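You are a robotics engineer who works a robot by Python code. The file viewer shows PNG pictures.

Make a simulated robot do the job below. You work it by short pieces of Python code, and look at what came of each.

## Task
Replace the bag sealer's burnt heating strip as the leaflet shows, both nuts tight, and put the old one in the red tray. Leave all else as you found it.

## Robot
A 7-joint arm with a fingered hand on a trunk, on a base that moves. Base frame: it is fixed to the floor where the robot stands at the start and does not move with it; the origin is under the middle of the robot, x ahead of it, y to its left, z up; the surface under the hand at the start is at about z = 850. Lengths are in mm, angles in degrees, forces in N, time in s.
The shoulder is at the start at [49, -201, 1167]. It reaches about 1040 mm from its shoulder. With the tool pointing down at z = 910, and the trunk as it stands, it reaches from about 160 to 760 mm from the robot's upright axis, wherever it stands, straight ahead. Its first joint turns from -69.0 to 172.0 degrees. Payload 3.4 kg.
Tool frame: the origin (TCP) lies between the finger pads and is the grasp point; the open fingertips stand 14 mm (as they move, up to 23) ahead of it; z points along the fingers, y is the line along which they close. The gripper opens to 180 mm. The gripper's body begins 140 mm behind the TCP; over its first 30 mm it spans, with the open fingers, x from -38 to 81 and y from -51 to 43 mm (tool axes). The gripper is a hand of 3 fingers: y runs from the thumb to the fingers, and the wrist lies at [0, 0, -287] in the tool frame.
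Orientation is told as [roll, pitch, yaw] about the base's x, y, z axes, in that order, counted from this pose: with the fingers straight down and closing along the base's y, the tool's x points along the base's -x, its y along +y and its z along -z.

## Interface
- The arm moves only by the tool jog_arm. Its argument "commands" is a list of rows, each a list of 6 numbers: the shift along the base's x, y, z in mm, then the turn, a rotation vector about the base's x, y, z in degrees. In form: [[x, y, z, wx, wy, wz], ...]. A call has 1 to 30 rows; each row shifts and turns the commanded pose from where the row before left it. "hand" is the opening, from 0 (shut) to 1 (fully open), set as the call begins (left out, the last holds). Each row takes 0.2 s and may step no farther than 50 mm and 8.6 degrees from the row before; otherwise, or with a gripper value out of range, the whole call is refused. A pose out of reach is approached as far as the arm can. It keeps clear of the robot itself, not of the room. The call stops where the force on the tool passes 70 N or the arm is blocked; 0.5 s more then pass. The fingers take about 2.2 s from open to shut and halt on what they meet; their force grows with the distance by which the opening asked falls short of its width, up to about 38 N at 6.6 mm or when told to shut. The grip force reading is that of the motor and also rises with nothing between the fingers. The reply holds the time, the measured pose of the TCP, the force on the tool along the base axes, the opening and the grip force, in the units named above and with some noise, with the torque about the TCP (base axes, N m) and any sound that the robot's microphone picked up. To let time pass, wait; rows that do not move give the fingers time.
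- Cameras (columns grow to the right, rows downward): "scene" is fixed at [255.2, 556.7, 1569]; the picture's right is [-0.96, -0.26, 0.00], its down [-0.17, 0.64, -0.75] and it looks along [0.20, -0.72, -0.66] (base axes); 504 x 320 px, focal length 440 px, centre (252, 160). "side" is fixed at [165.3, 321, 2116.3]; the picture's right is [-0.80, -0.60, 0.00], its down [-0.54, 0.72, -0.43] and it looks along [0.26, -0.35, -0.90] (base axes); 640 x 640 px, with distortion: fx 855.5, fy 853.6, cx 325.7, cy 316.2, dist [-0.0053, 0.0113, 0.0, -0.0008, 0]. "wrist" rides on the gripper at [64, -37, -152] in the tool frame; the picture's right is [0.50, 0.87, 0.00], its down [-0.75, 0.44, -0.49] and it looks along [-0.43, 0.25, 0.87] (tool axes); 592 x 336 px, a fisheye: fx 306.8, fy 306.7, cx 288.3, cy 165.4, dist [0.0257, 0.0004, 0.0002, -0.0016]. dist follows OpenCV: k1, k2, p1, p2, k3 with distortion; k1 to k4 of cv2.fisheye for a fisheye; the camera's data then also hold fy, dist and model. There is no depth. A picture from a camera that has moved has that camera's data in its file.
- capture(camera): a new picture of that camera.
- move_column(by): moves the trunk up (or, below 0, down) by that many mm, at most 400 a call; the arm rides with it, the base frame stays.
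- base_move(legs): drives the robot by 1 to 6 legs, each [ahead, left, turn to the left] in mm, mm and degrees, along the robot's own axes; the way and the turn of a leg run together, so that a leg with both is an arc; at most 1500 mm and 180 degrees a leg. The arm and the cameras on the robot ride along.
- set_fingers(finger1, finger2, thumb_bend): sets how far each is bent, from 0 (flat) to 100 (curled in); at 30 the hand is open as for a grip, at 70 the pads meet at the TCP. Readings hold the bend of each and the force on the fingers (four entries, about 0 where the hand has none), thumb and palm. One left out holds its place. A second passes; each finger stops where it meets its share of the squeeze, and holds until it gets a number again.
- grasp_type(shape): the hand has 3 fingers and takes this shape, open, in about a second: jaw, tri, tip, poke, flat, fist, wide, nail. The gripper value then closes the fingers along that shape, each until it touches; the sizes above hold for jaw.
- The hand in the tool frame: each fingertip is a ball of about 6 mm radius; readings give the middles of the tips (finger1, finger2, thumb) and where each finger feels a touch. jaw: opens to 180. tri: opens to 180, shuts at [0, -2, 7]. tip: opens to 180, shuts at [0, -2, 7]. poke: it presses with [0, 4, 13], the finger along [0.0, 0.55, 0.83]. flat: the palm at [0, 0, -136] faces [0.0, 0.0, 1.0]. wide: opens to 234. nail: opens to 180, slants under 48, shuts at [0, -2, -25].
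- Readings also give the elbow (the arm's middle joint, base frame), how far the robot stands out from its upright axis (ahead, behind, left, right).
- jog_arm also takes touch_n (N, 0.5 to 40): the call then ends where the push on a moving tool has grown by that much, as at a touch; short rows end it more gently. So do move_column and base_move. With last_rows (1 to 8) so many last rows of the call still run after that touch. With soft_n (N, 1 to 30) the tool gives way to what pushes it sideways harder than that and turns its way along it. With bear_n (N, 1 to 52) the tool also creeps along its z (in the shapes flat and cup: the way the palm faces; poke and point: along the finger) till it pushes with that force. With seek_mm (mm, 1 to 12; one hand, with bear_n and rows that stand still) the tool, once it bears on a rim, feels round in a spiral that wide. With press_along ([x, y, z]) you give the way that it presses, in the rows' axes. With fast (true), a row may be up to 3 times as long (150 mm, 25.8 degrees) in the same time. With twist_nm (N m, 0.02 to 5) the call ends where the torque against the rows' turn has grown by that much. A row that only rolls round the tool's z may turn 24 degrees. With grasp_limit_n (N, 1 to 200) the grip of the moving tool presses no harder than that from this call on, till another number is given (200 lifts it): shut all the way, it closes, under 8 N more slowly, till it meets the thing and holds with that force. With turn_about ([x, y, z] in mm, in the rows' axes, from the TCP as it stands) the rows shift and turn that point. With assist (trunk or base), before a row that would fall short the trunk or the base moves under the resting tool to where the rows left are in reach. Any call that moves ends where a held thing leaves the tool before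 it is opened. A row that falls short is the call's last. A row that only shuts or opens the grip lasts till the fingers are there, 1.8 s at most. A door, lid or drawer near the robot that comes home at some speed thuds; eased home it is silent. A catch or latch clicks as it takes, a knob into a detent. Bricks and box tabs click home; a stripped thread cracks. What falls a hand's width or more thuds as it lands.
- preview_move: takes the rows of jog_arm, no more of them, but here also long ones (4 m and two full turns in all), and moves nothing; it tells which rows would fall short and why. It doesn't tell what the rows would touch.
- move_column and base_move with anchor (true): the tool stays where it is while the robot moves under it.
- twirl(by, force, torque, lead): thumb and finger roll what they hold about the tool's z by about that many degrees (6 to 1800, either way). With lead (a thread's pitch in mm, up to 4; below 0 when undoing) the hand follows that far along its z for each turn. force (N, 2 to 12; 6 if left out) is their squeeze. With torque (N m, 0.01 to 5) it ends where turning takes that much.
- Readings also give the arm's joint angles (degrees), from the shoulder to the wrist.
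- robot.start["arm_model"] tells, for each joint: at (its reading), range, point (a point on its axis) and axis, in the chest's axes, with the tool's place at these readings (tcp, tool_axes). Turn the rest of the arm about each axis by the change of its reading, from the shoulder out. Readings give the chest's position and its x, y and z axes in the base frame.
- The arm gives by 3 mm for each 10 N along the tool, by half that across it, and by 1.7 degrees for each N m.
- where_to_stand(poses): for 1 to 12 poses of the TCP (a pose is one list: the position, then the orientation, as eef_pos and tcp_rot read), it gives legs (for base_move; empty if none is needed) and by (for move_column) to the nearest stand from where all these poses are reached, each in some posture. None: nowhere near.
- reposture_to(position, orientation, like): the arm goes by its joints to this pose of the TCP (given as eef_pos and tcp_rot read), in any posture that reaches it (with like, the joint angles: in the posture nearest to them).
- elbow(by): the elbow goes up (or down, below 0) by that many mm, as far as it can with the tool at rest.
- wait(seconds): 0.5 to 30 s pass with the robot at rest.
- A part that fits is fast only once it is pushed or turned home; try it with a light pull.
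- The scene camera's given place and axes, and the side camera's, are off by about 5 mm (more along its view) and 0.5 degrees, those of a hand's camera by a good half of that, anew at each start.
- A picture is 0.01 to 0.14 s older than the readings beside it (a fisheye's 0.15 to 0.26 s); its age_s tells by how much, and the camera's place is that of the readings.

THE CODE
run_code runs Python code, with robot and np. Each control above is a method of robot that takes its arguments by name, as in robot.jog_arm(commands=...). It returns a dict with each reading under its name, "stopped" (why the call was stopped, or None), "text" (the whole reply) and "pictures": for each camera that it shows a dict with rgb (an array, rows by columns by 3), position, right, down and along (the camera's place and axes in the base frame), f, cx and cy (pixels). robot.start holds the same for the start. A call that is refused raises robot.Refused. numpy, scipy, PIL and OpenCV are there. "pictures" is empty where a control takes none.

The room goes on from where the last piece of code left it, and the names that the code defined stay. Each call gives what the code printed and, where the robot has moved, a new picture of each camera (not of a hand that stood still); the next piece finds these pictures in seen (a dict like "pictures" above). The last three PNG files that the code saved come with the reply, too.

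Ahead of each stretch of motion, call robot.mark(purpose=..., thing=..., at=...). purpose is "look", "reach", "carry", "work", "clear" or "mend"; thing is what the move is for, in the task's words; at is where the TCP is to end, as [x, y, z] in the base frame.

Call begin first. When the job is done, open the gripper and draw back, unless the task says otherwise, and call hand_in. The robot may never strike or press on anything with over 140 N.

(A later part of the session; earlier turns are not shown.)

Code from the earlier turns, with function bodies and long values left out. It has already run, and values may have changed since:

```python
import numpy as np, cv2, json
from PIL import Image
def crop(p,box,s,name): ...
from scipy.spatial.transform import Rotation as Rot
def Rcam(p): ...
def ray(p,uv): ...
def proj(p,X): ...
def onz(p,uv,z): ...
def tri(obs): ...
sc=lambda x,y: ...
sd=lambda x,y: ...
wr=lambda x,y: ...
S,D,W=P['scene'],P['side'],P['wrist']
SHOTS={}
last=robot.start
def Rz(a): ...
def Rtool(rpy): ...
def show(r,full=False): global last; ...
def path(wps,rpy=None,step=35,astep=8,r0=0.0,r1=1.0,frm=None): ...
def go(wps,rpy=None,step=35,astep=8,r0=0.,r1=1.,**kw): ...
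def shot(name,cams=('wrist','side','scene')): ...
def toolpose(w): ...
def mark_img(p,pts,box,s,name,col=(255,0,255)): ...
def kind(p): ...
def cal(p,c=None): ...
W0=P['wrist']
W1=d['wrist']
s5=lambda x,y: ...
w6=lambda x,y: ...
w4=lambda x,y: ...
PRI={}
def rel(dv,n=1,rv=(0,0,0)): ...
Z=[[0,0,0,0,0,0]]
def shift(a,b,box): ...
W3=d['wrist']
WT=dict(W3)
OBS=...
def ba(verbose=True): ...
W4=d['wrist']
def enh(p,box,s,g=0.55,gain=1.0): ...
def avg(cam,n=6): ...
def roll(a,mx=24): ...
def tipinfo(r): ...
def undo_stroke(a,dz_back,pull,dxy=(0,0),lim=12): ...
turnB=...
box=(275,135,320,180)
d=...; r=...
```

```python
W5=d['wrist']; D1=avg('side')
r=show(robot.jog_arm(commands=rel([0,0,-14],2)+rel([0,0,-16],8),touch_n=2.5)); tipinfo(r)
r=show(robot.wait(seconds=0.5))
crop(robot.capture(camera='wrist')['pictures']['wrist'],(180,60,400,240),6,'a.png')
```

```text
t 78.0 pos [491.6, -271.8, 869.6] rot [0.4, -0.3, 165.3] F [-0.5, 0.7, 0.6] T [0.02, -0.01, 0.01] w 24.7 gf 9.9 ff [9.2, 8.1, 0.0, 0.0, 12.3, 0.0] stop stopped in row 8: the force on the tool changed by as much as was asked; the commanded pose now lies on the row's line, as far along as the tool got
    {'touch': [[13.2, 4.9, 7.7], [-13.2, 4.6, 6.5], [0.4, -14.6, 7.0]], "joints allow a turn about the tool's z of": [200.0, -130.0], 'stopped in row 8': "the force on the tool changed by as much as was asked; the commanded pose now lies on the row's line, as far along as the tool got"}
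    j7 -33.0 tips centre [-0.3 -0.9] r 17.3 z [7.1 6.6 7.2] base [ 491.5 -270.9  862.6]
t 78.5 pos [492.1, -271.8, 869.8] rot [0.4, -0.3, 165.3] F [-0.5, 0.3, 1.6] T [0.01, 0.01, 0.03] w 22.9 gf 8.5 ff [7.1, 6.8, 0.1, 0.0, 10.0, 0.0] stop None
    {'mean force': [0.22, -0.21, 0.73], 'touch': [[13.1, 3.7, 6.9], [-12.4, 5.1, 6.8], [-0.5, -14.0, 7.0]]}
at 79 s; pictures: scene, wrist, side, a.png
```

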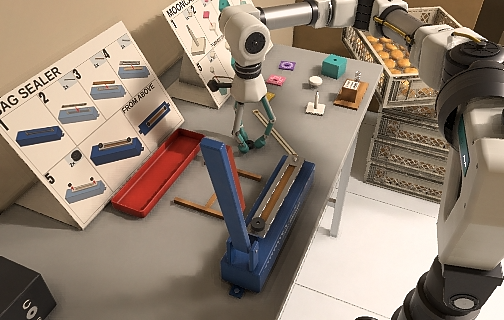

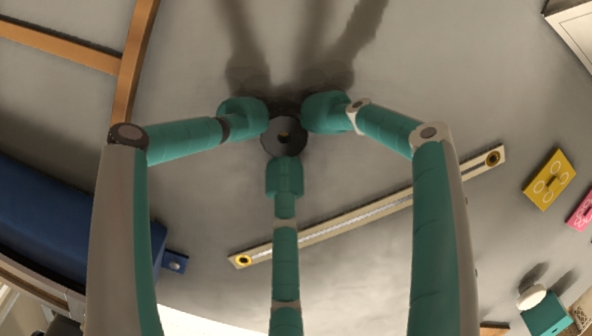

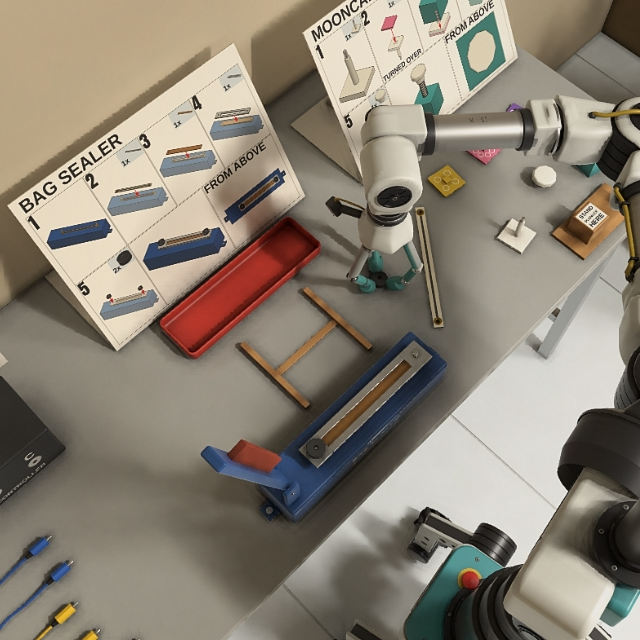

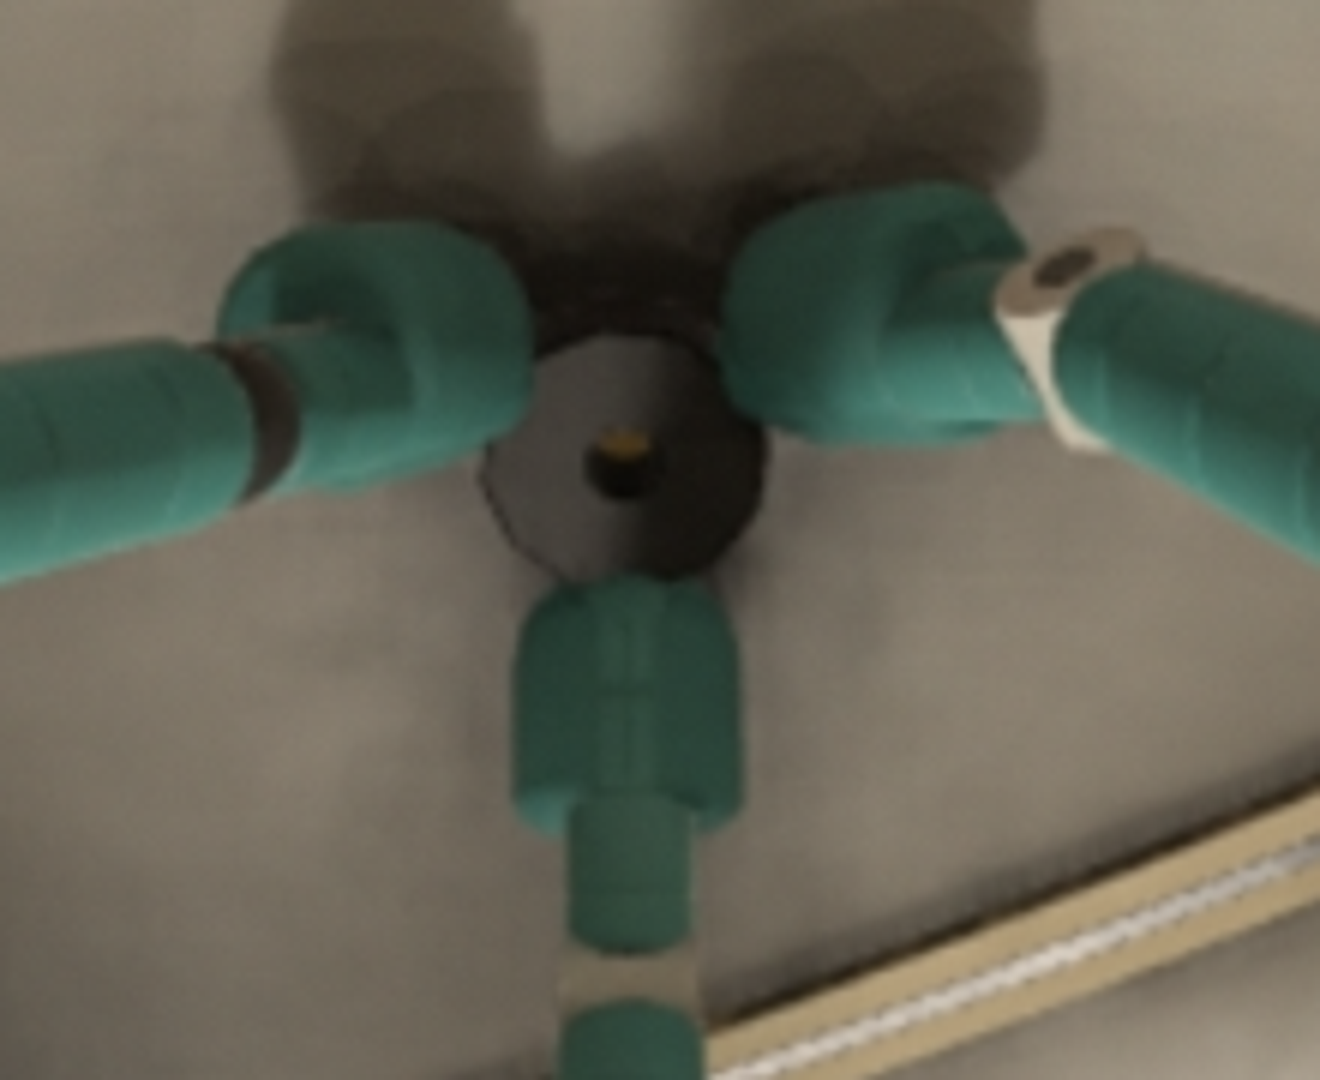

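```python
W6=robot.capture(camera='wrist')['pictures']['wrist']; NUTB_TABLE=dict(pos=np.array(last['eef_pos']),rot=last['tcp_rot'])
tp,R=toolpose(W1)
for a,b in [((107,130),s5(832,122)),((452,130),s5(1270,225))]:
    Xk,e=tri([(cal(W1),a),(cal(SHOTS['B0']['side']),b)]); print('knuckle in tool',R.T@(Xk-tp),e)
robot.mark(purpose='clear',thing='far nut',at=[492,-272,900])
r=show(robot.jog_arm(commands=Z,hand=0.21))
robot.mark(purpose='reach',thing='near nut',at=[386.5,40.5,975])
r=go([[492,-272,930],[440,-120,1010],[388,25,1000],[386.5,40.5,975]],[0,0,10],step=32,astep=8.5,r0=0.05,r1=0.85)
show(robot.wait(seconds=0.5))
d=shot('A0'); crop(d['wrist'],(180,60,400,240),6,'a.png')
```

```text
knuckle in tool [  1.52 -73.59 -68.76] [0.8, 0.8]
knuckle in tool [ 62.22  32.44 -68.75] [0.9, 0.9]
t 79.7 pos [491.4, -272.7, 868.3] rot [0.4, -0.3, 165.3] F [1.3, -0.1, -0.6] T [0.01, -0.06, 0.0] w 37.4 gf 0.1 ff [0.0, 0.0, 0.0, 0.0, 0.0, 0.0] stop None
    {'mean force': [-0.36, 0.14, 0.5], "joints allow a turn about the tool's z of": [200.0, -130.0]}
t 85.8 pos [386.8, 41.3, 976.6] rot [-0.4, 0.5, 10.0] F [-0.1, -0.3, -0.7] T [-0.01, 0.0, 0.02] w 37.8 gf 0.1 ff [0.0, 0.0, 0.0, 0.0, 0.0, 0.0] stop None
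    {"joints allow a turn about the tool's z of": [0.0, -340.0]}
t 86.3 pos [386.6, 41.3, 976.4] rot [-0.4, 0.5, 10.0] F [0.1, -0.1, -0.2] T [0.01, 0.01, 0.01] w 37.8 gf 0.0 ff [0.0, 0.0, 0.1, 0.0, 0.0, 0.0] stop None
    {'mean force': [-0.42, 0.07, -0.29]}
at 86 s; pictures: scene, wrist, side, a.png
```

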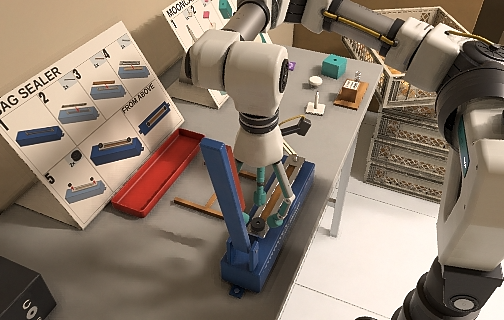

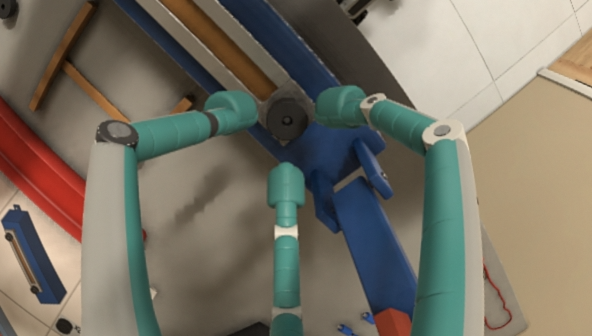

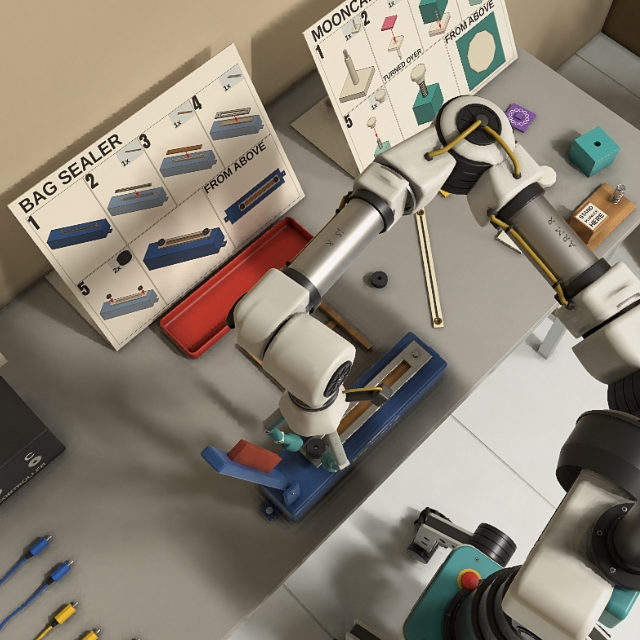

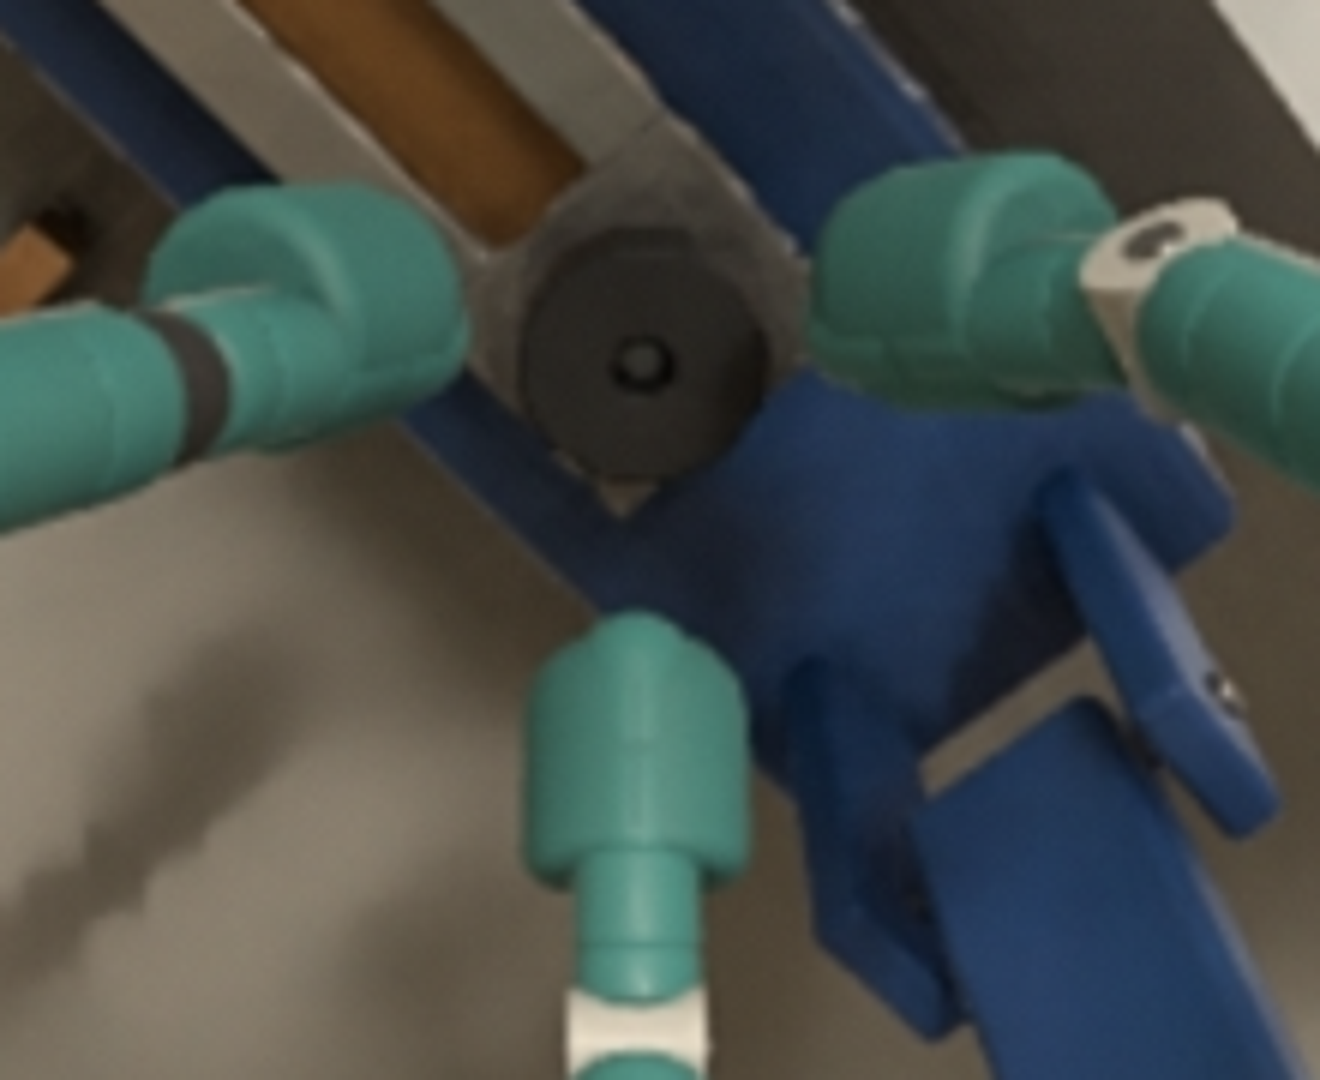

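```python
W7=d['wrist']; D2=avg('side')
crop(W7,(300,130,460,336),6,'a.png'); crop(W0,(330,60,490,266),6,'b.png')
crop(W6,(150,110,560,290),4,'c.png')
```

```text
at 86 s; pictures: a.png, b.png, c.png
```

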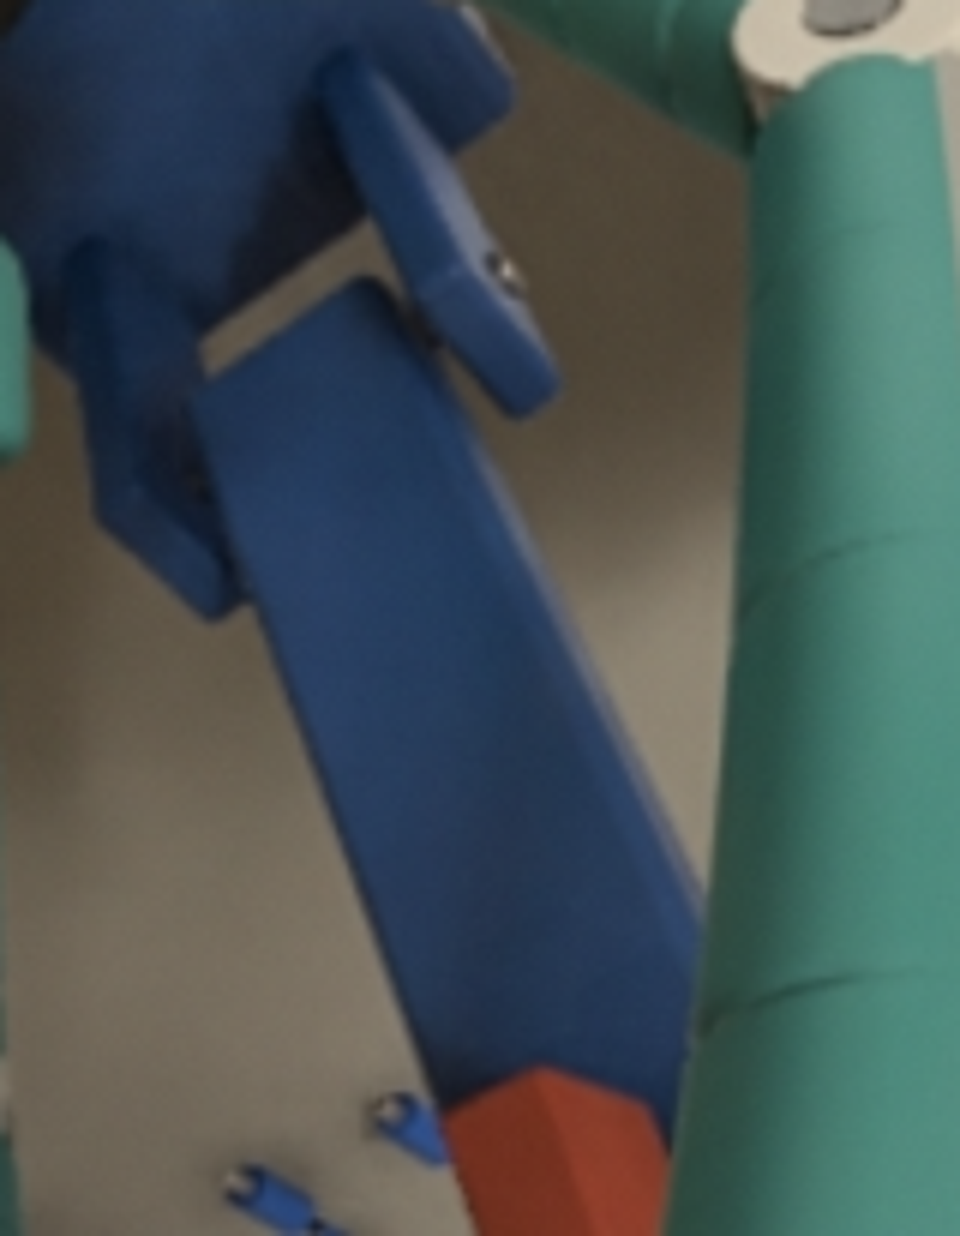

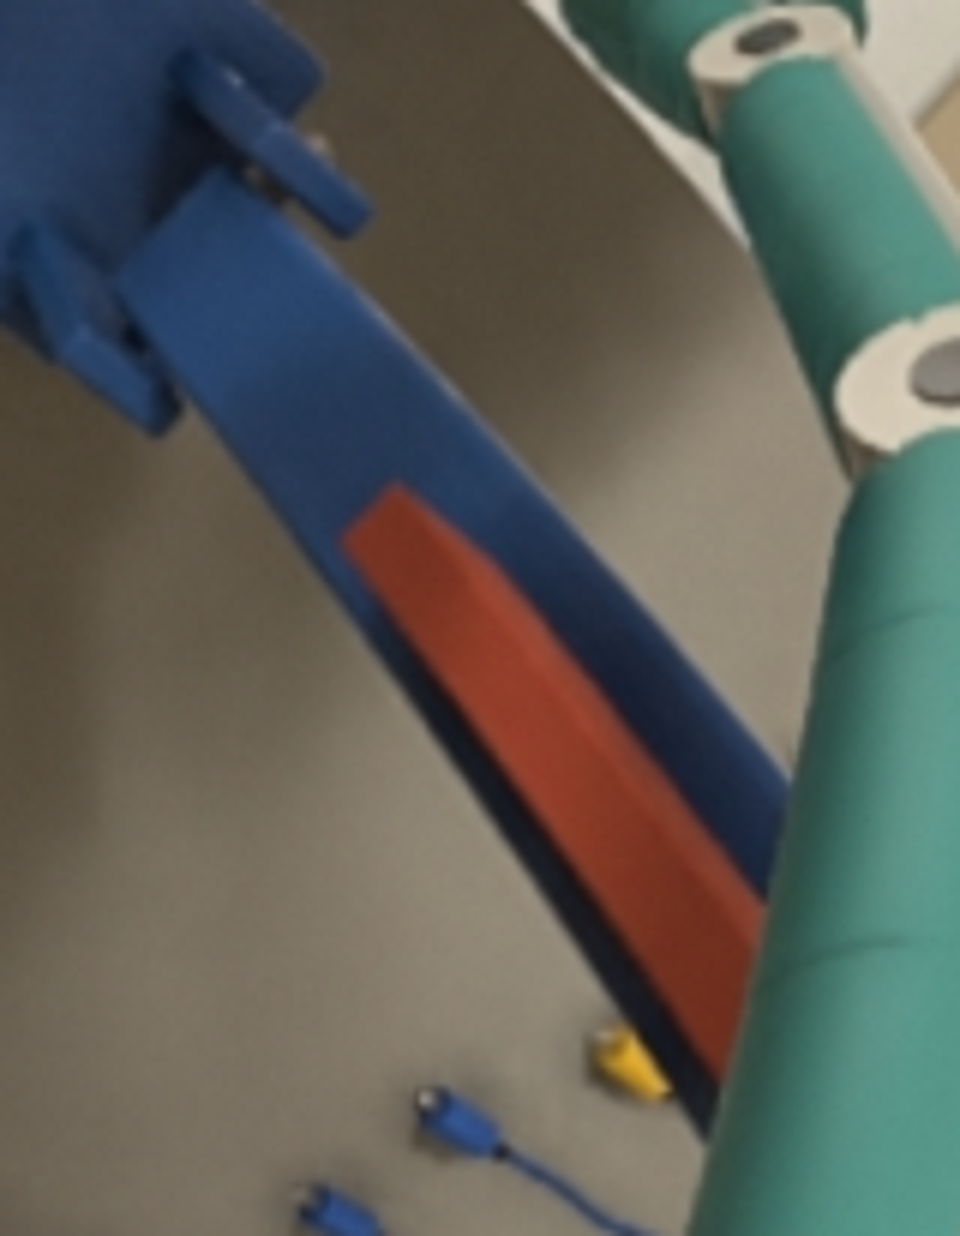

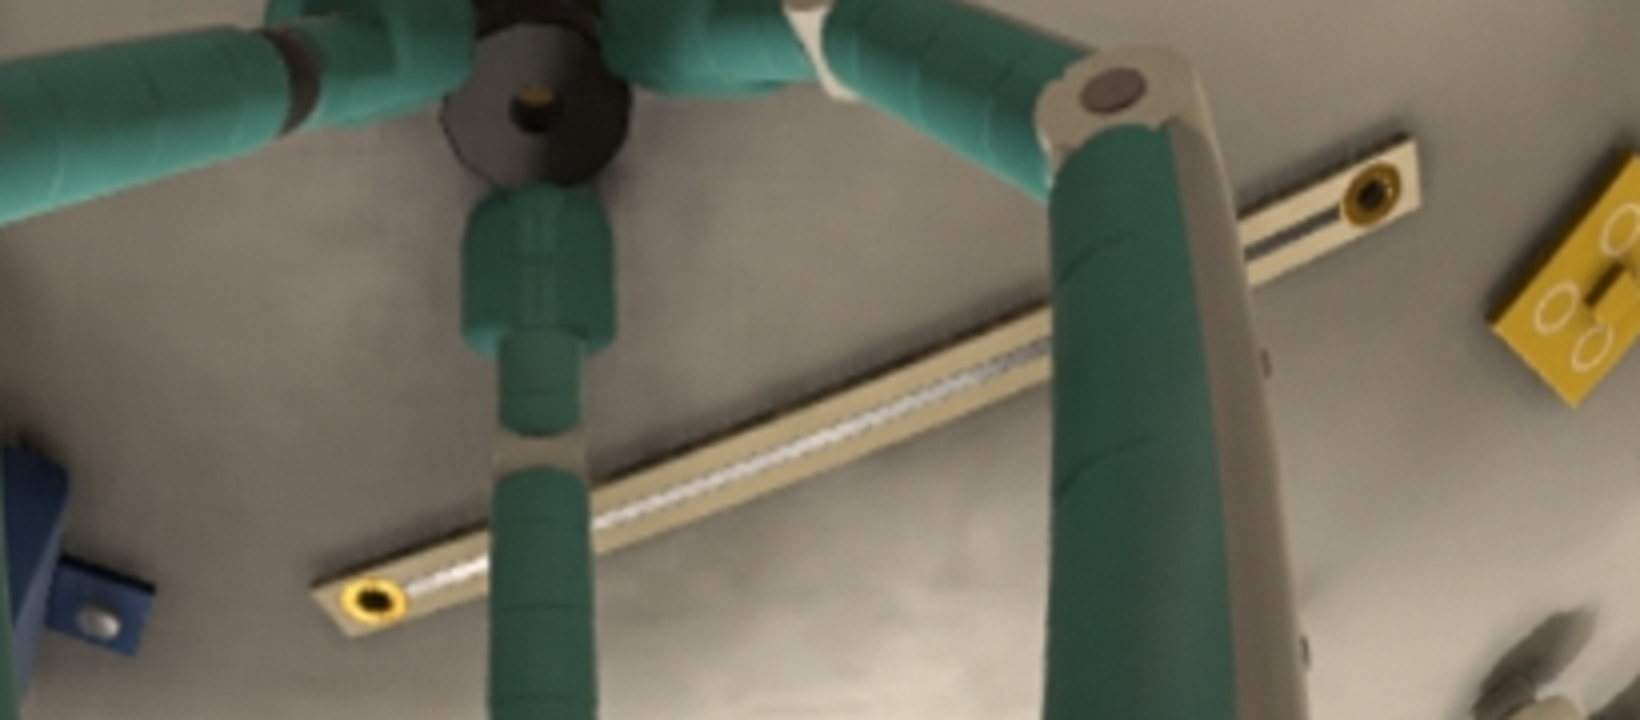

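```python
a7=lambda x,y:(x/6+300,y/6+130); a0=lambda x,y:(x/6+330,y/6+60); c6=lambda x,y:(x/4+150,y/4+110); d6=lambda x,y:(x/6+290,y/6+300)
OBS=[o for o in OBS if not(o[0]=='nutA' and o[1] is W3)]
OBS+=[('nutA',W7,w6(643,365),.5),('fAf',W7,w6(623,518),.6),
('pad1',W7,a7(542,1067),.6),('pad1',W0,a0(398,482),.6),('pad1',D,s5(309,995),.6),
('pad2',W7,a7(443,1115),.6),('pad2',W0,a0(342,540),.6),
('padroot',W7,a7(645,1103),1),('padroot',W0,a0(490,557),1.5),('padroot',D,s5(246,1064),.7),
('lev1',W7,a7(192,397),1),('lev1',W0,a0(113,278),1),
('lev2',W7,a7(365,275),1),('lev2',W0,a0(217,167),1),
('pin',W7,a7(507,272),1),('pin',D,sd(412,1214),.5),('pin',S,sc(637,908),.5),
('e1',W6,c6(1372,195),.5),('e1',D,sd(921,88),.4),('e2',W6,c6(374,601),.5),('e2',D,d6(887,126),.4),('e2',W4,w6(500,810),1),
('boltB',W6,c6(98,621),.7),('boltB',W1,(140+683/4,167/4),.7),('boltB',W3,(314.7,46.8),1.5),
('fBf',D,d6(742,240),.4),('fBn',D,d6(858,341),.4)]
PRI['nutB']=(np.array([355.6,-165.6,945]),[.7,.7,3])
X=ba()
u=X['nutA']-X['nutB']; u[2]=0; print(np.linalg.norm(u),np.degrees(np.arctan2(u[1],u[0])), np.linalg.norm(X['e1']-X['e2'])); u/=np.linalg.norm(u)
for n in ['pad1','pad2','padroot','lev1','lev2','pin']:
    v=X[n]-X['nutA']; print(n,'along',round(v@u,1),'across',round(v@[u[1],-u[0],0],1),'z',round(X[n][2],1))
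print(toolpose(W7)[0])
```

```text
{'wrist': [0.45, 2.93, -2.47, 0.2, -0.23, -0.29], 'side': [-0.44, 0.26, 4.99, 0.07, -0.15, -0.12], 'scene': [-1.57, -0.83, -5.89, 0.04, 0.05, -0.07]} cost 19.5 nu [[-0.6, 0.8, 0.1], [1.2, -1.8, 0.6], [0.1, 0.3, 0.1], [-0.1, -0.2, -0.1], [0.0, -0.2, 0.0], [-0.0, 0.0, -0.0]]
boltA [401.9 138.  860.4] [1.2 1.5 4.2] [[0.1, 0.0], [-0.1, -0.1]]
boltB [ 349.7 -212.6  858.6] [0.9 0.7 1.7] [[0.7, 0.2], [-0.6, 0.5], [0.7, 0.7]]
e1 [ 512.  -424.6  856.6] [0.9 1.8 2. ] [[0.1, -0.0], [-0.0, 0.2]]
e2 [ 372.9 -268.3  856.5] [0.6 0.5 1.2] [[-0.1, -0.0], [0.1, -0.2], [0.0, -0.4]]
fAf [408.1  55.9 931.4] [0.7 0.7 2. ] [[-0.1, -0.0], [0.3, 0.1], [-1.9, 1.3], [-0.2, -0.4]]
fAn [371.3  61.1 931.7] [0.7 0.8 2.1] [[-0.8, -0.2], [-0.6, -0.1], [0.1, -0.6]]
fBf [ 372.3 -185.6  928.6] [0.5 0.5 1.5] [[0.3, -0.4], [-0.2, -0.5], [-0.8, 0.4], [0.4, 0.2]]
fBn [ 334.7 -180.4  927.8] [0.6 0.6 1.5] [[-0.0, 0.2], [0.1, 0.0], [0.5, 0.5], [-0.2, -0.2]]
lev1 [407.9 100.6 954.8] [1.6 2.3 4.5] [[-0.1, -0.0], [0.2, -0.0]]
lev2 [383.2 105.2 953.5] [1.3 2.5 4.8] [[-0.2, 0.0], [0.3, -0.1]]
nutA [387.   41.9 946.1] [0.5 0.6 1.5] [[-0.2, -0.3], [0.0, -0.1], [0.1, 0.4], [-0.1, -0.2], [0.2, -0.3]]
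nutB [ 356.  -165.7  944. ] [0.4 0.4 1.2] [[0.3, -0.0], [-0.1, 0.0], [-0.1, 0.0], [0.2, 0.0]]
pad1 [ 392.1  106.3 1056.8] [0.8 0.9 1.2] [[0.1, 0.1], [-0.3, -0.2], [-0.1, 0.3]]
pad2 [ 401.5  105.9 1055.8] [0.9 1.1 1.4] [[-0.1, 0.0], [0.1, -0.0]]
padroot [ 395.3  128.1 1050.6] [0.9 1.1 1.4] [[-0.1, -0.2], [0.7, 1.0], [0.2, -0.1]]
pin [371.  115.  958.8] [0.8 0.9 1.6] [[-0.4, 0.5], [0.3, 0.1], [0.0, 0.1]]
rAf [601.4 -46.3 861.8] [1.2 0.8 2.1] [[-0.0, 0.5], [-1.2, -0.4], [-0.2, 0.2], [-0.4, 0.4]]
rAn [453.6 -24.8 862.8] [0.7 0.7 2. ] [[0.2, -0.1], [0.1, 0.3], [0.2, -0.0]]
rBf [ 580.1 -184.3  862.4] [1.5 1.  2.9] [[-0.0, -0.1], [0.2, 0.2]]
rBn [ 433.1 -162.5  861.7] [0.7 0.6 1.9] [[0.3, -0.2], [-0.1, -0.0], [0.4, 0.2], [0.2, -0.1]]
known [[-0.7, 0.3], [0.3, 0.3]]
209.90362395323402 81.51464949478517 209.22085395316316
pad1 along 64.5 across -4.4 z 1056.8
pad2 along 65.5 across 4.9 z 1055.8
padroot along 86.5 across -4.5 z 1050.6
lev1 along 61.2 across 12.0 z 954.8
lev2 along 62.1 across -13.1 z 953.5
pin along 70.0 across -26.6 z 958.8
[388.75  41.69 975.97]
at 86 s; pictures: none, as the robot has not moved
```

```python
for k,s in SHOTS.items():
    Rt=Rtool(s['rot']); print(k,s['rot'],s['pos'],Rt.T@(s['wrist']['position']-s['pos']),toolpose(s['wrist'])[0]-s['pos'], Rot.from_matrix(toolpose(s['wrist'])[1]@Rt.T).as_rotvec(degrees=True))
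def tz(uv,z): return onz(cal(WT),uv,z)
print('gripped',tz(w6(639,461),3),tz(w6(628,461),4),tz(w6(624,462),4),'open after twirl',tz(w6(636,462),2.5))
v=tz(w6(643,365),31); print('nutA in tool',v,'base offset',Rtool(d['rot'])@v)
```

```text
B0 [ 0.1 -0.2 82. ] [ 355.1 -166.5  991.9] [  65.23  -36.95 -153.39] [0.17 0.15 0.01] [ 0.1   0.   -0.04]
B1 [ 0.1 -0.2 82. ] [ 356.3 -167.5  948.4] [  65.05  -36.72 -153.69] [0.44 0.35 0.24] [ 0.09 -0.12 -0.16]
B2 [ 0.1 -0.3 82. ] [ 356.3 -167.4  948.2] [  64.79  -36.72 -153.81] [0.42 0.37 0.25] [-0.   -0.1  -0.15]
B3 [ -0.1   0.5 -98.2] [ 355.8 -166.7  947.9] [  64.73  -36.48 -154.08] [ 0.4  -0.48  0.62] [-0.04 -0.02  0.07]
Bput [  0.4  -0.3 165.3] [ 490.6 -271.5  890.1] [  63.76  -35.83 -152.39] [-1.55 -0.68 -1.11] [-0.04 -0.01 -0.02]
A0 [-0.4  0.5 10. ] [386.6  41.3 976.4] [  63.18  -36.77 -153.  ] [ 2.15  0.39 -0.43] [ 0.02 -0.09 -0.01]
gripped [1.51 0.16 3.  ] [ 0.6  -0.53  4.  ] [ 0.32 -0.81  4.  ] open after twirl [ 1.47 -0.15  2.5 ]
nutA in tool [ 0.78  1.09 31.  ] base offset [ -1.19   0.68 -31.  ]
at 86 s; pictures: none, as the robot has not moved
```

```python
r=show(robot.jog_arm(commands=rel([0.2,1.5,-28.5],4,[0.3,-0.4,0]),touch_n=4))
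robot.mark(purpose='work',thing='near nut: unscrew',at=[387,42,952])
if not r['stopped']:
    r=show(robot.jog_arm(commands=Z*2,hand=0,grasp_limit_n=20)); tipinfo(r)
    r=show(robot.jog_arm(commands=roll(42,8)+Z*2)); tipinfo(r)
    d=shot('A1'); crop(d['wrist'],(180,60,420,336),4,'a.png'); crop(avg('side'),(220,370,380,520),7,'b.png');crop(avg('scene'),(190,120,330,290),7,'c.png')
```

```text
t 88.1 pos [388.4, 42.5, 945.8] rot [-0.3, -0.1, 10.0] F [-0.7, 0.2, -0.8] T [-0.01, -0.02, 0.0] w 37.8 gf 0.0 ff [0.0, 0.1, 0.1, 0.0, 0.0, 0.0] stop None
    {"joints allow a turn about the tool's z of": [0.0, -340.0]}
t 89.3 pos [386.5, 41.4, 945.9] rot [-0.3, 0.0, 10.0] F [0.1, -0.5, -0.3] T [0.02, 0.01, 0.0] w 23.5 gf 20.0 ff [17.5, 16.7, 0.0, 0.0, 19.9, 0.0] stop None
    {'mean force': [0.21, -0.05, 0.05], 'touch': [[12.1, 6.8, 6.9], [-11.7, 6.4, 6.0], [0.4, -13.3, 6.3]], "joints allow a turn about the tool's z of": [0.0, -340.0]}
    j7 169.6 tips centre [0.  0.6] r 16.4 z [6.9 6.1 5.7] base [386.4  41.9 939.7]
t 91.2 pos [386.1, 41.8, 946.3] rot [-0.1, -0.2, 52.1] F [-1.8, -2.1, 0.4] T [0.03, 0.04, 0.0] w 23.5 gf 19.7 ff [19.3, 15.4, 0.1, 0.1, 21.1, 0.1] stop None
    {'mean force': [-1.48, -2.31, 0.02], 'touch': [[12.5, 5.9, 5.9], [-10.5, 6.5, 6.8], [-0.2, -13.8, 5.9]], "joints allow a turn about the tool's z of": [40.0, -300.0]}
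    j7 127.9 tips centre [-0.5 -0.9] r 16.8 z [7.7 6.1 5.7] base [387.2  41.7 939.8]
at 91 s; pictures: scene, wrist, side, a.png, b.png, c.png
```

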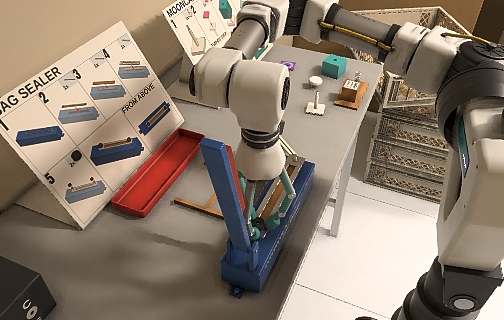

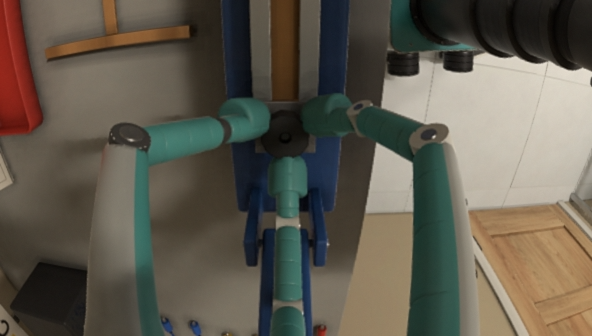

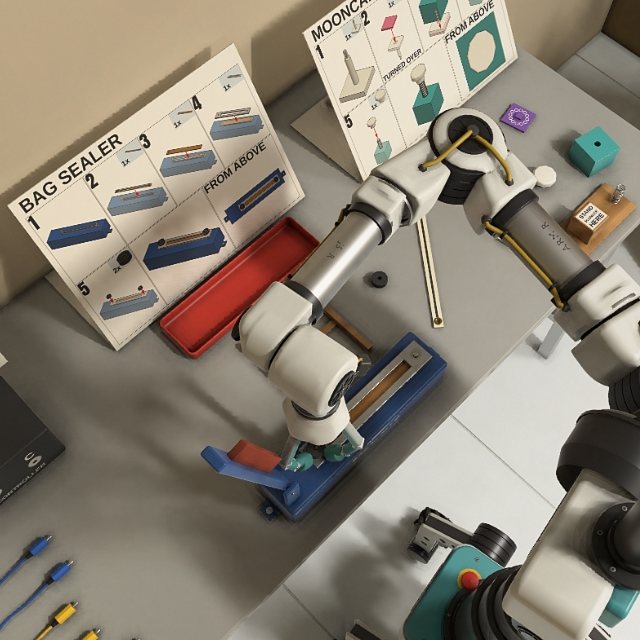

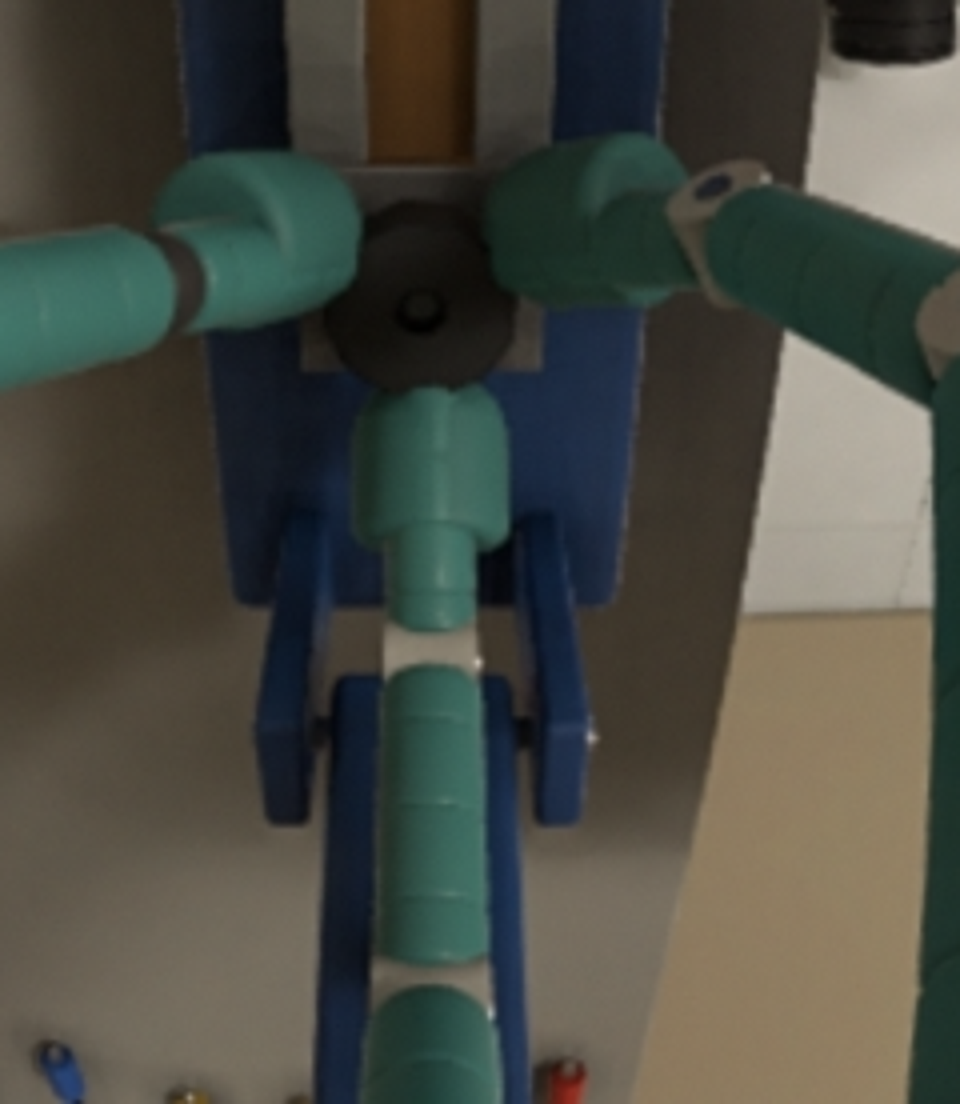

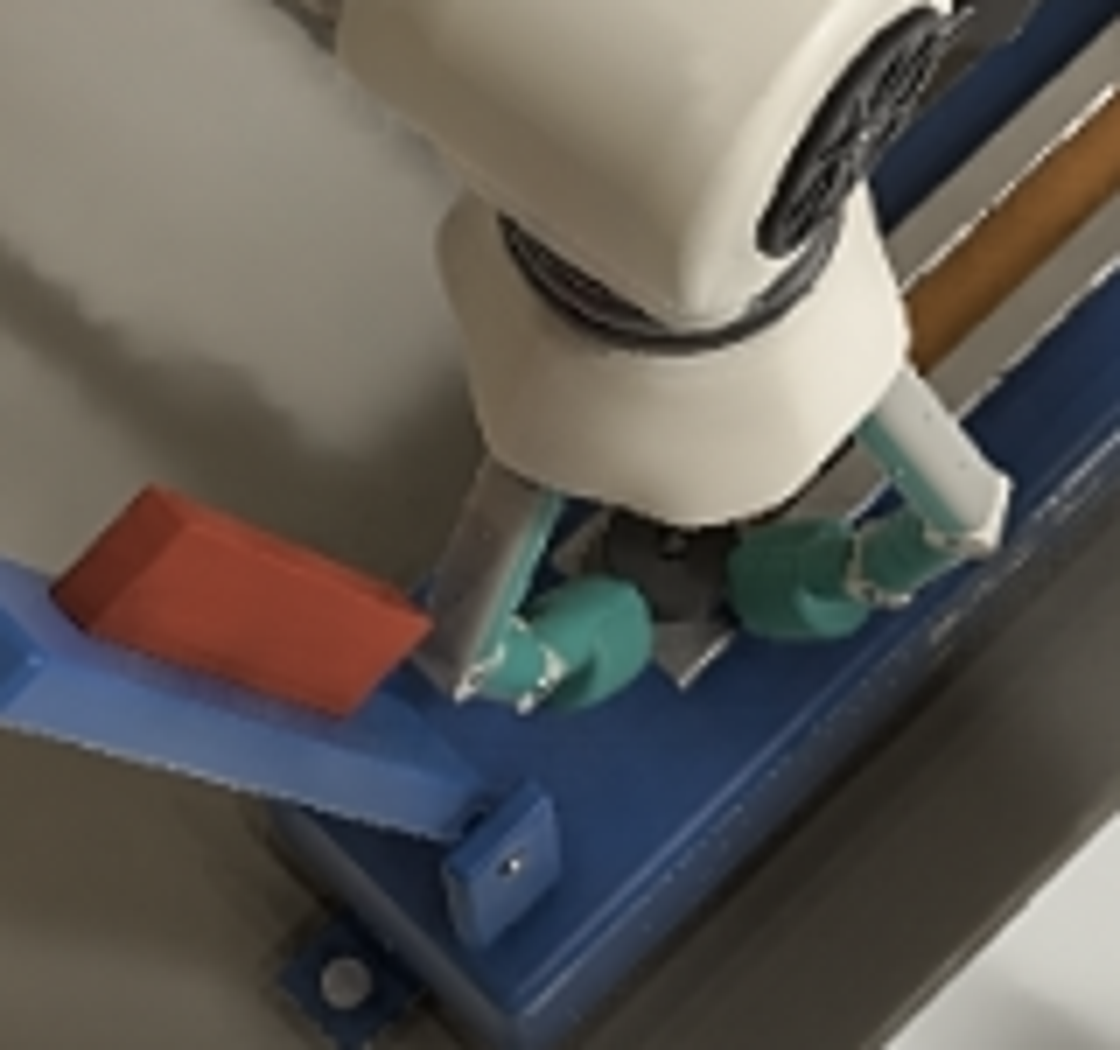

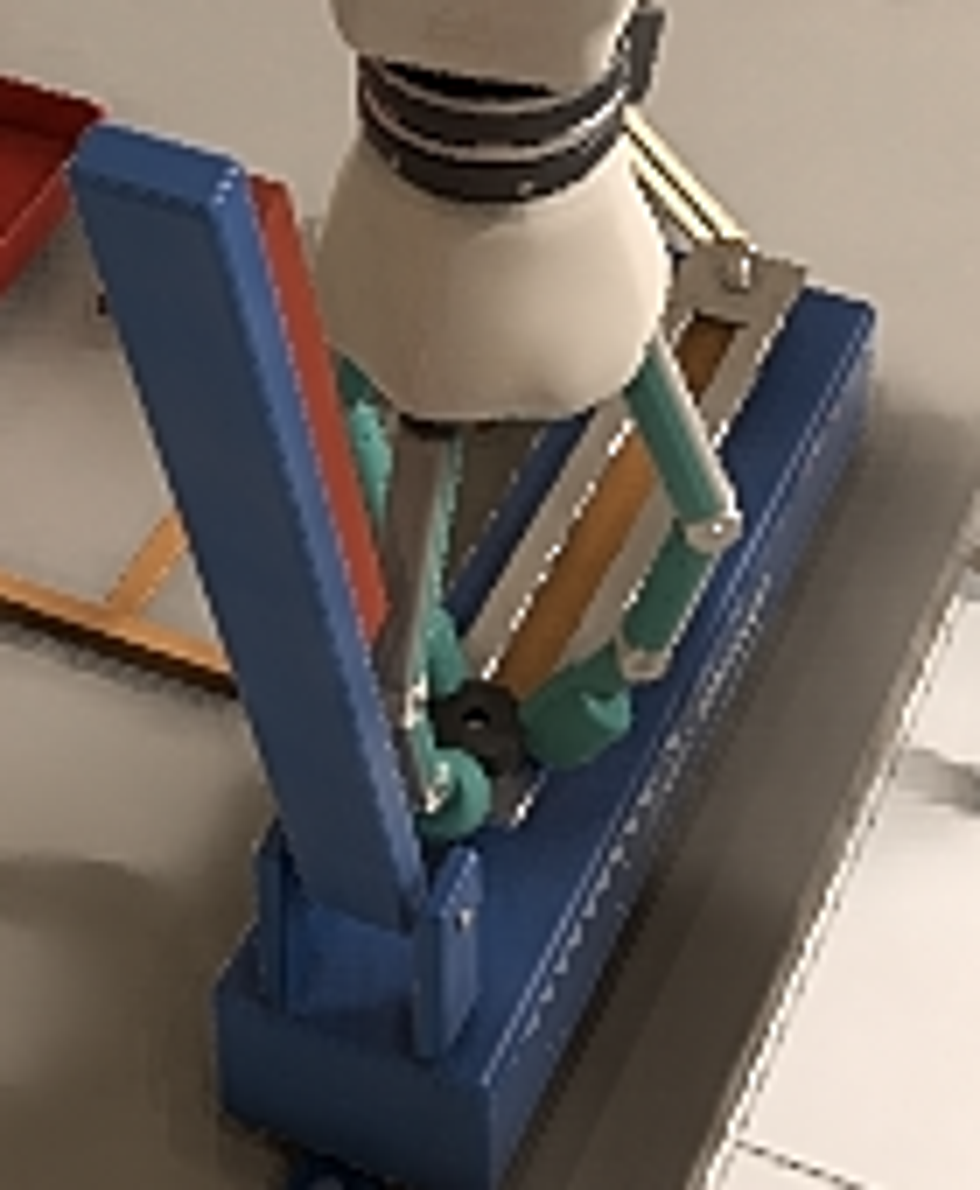

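```python
Xk,e=tri([(cal(D),(220+461/7,370+696/7)),(cal(S),(190+412/7,120+712/7))]); v=Xk-X['nutA']
print(Xk,e,'along',v@u,'across',v@[u[1],-u[0],0],'lever face there',61.6+(Xk[2]-954)*0.258)
W8=d['wrist']
r=show(robot.jog_arm(commands=roll(135)+[[0,0,0.5,0,0,0]]+Z)); tipinfo(r)
turnA=177
crop(robot.capture(camera='side')['pictures']['side'],(220,340,400,520),6,'b.png')
```

```text
[ 386.45  106.74 1022.28] [0.4, 0.4] along 64.09254003732833 across -10.08424357326624 lever face there 79.21599248187276
t 93.2 pos [387.6, 41.4, 946.6] rot [0.2, -0.5, -173.2] F [-1.8, -4.3, 0.0] T [-0.03, 0.01, -0.06] w 23.9 gf 19.8 ff [18.2, 18.4, 0.0, 0.0, 20.2, 0.0] stop None
    {'touch': [[11.2, 6.0, 7.3], [-12.4, 6.3, 5.6], [-0.2, -13.2, 5.6]], "joints allow a turn about the tool's z of": [180.0, -160.0]}
    j7 -6.7 tips centre [-0.5 -0.9] r 16.8 z [7.7 6.1 5.7] base [386.9  42.2 940.1]
at 93 s; pictures: scene, wrist, side, b.png
```

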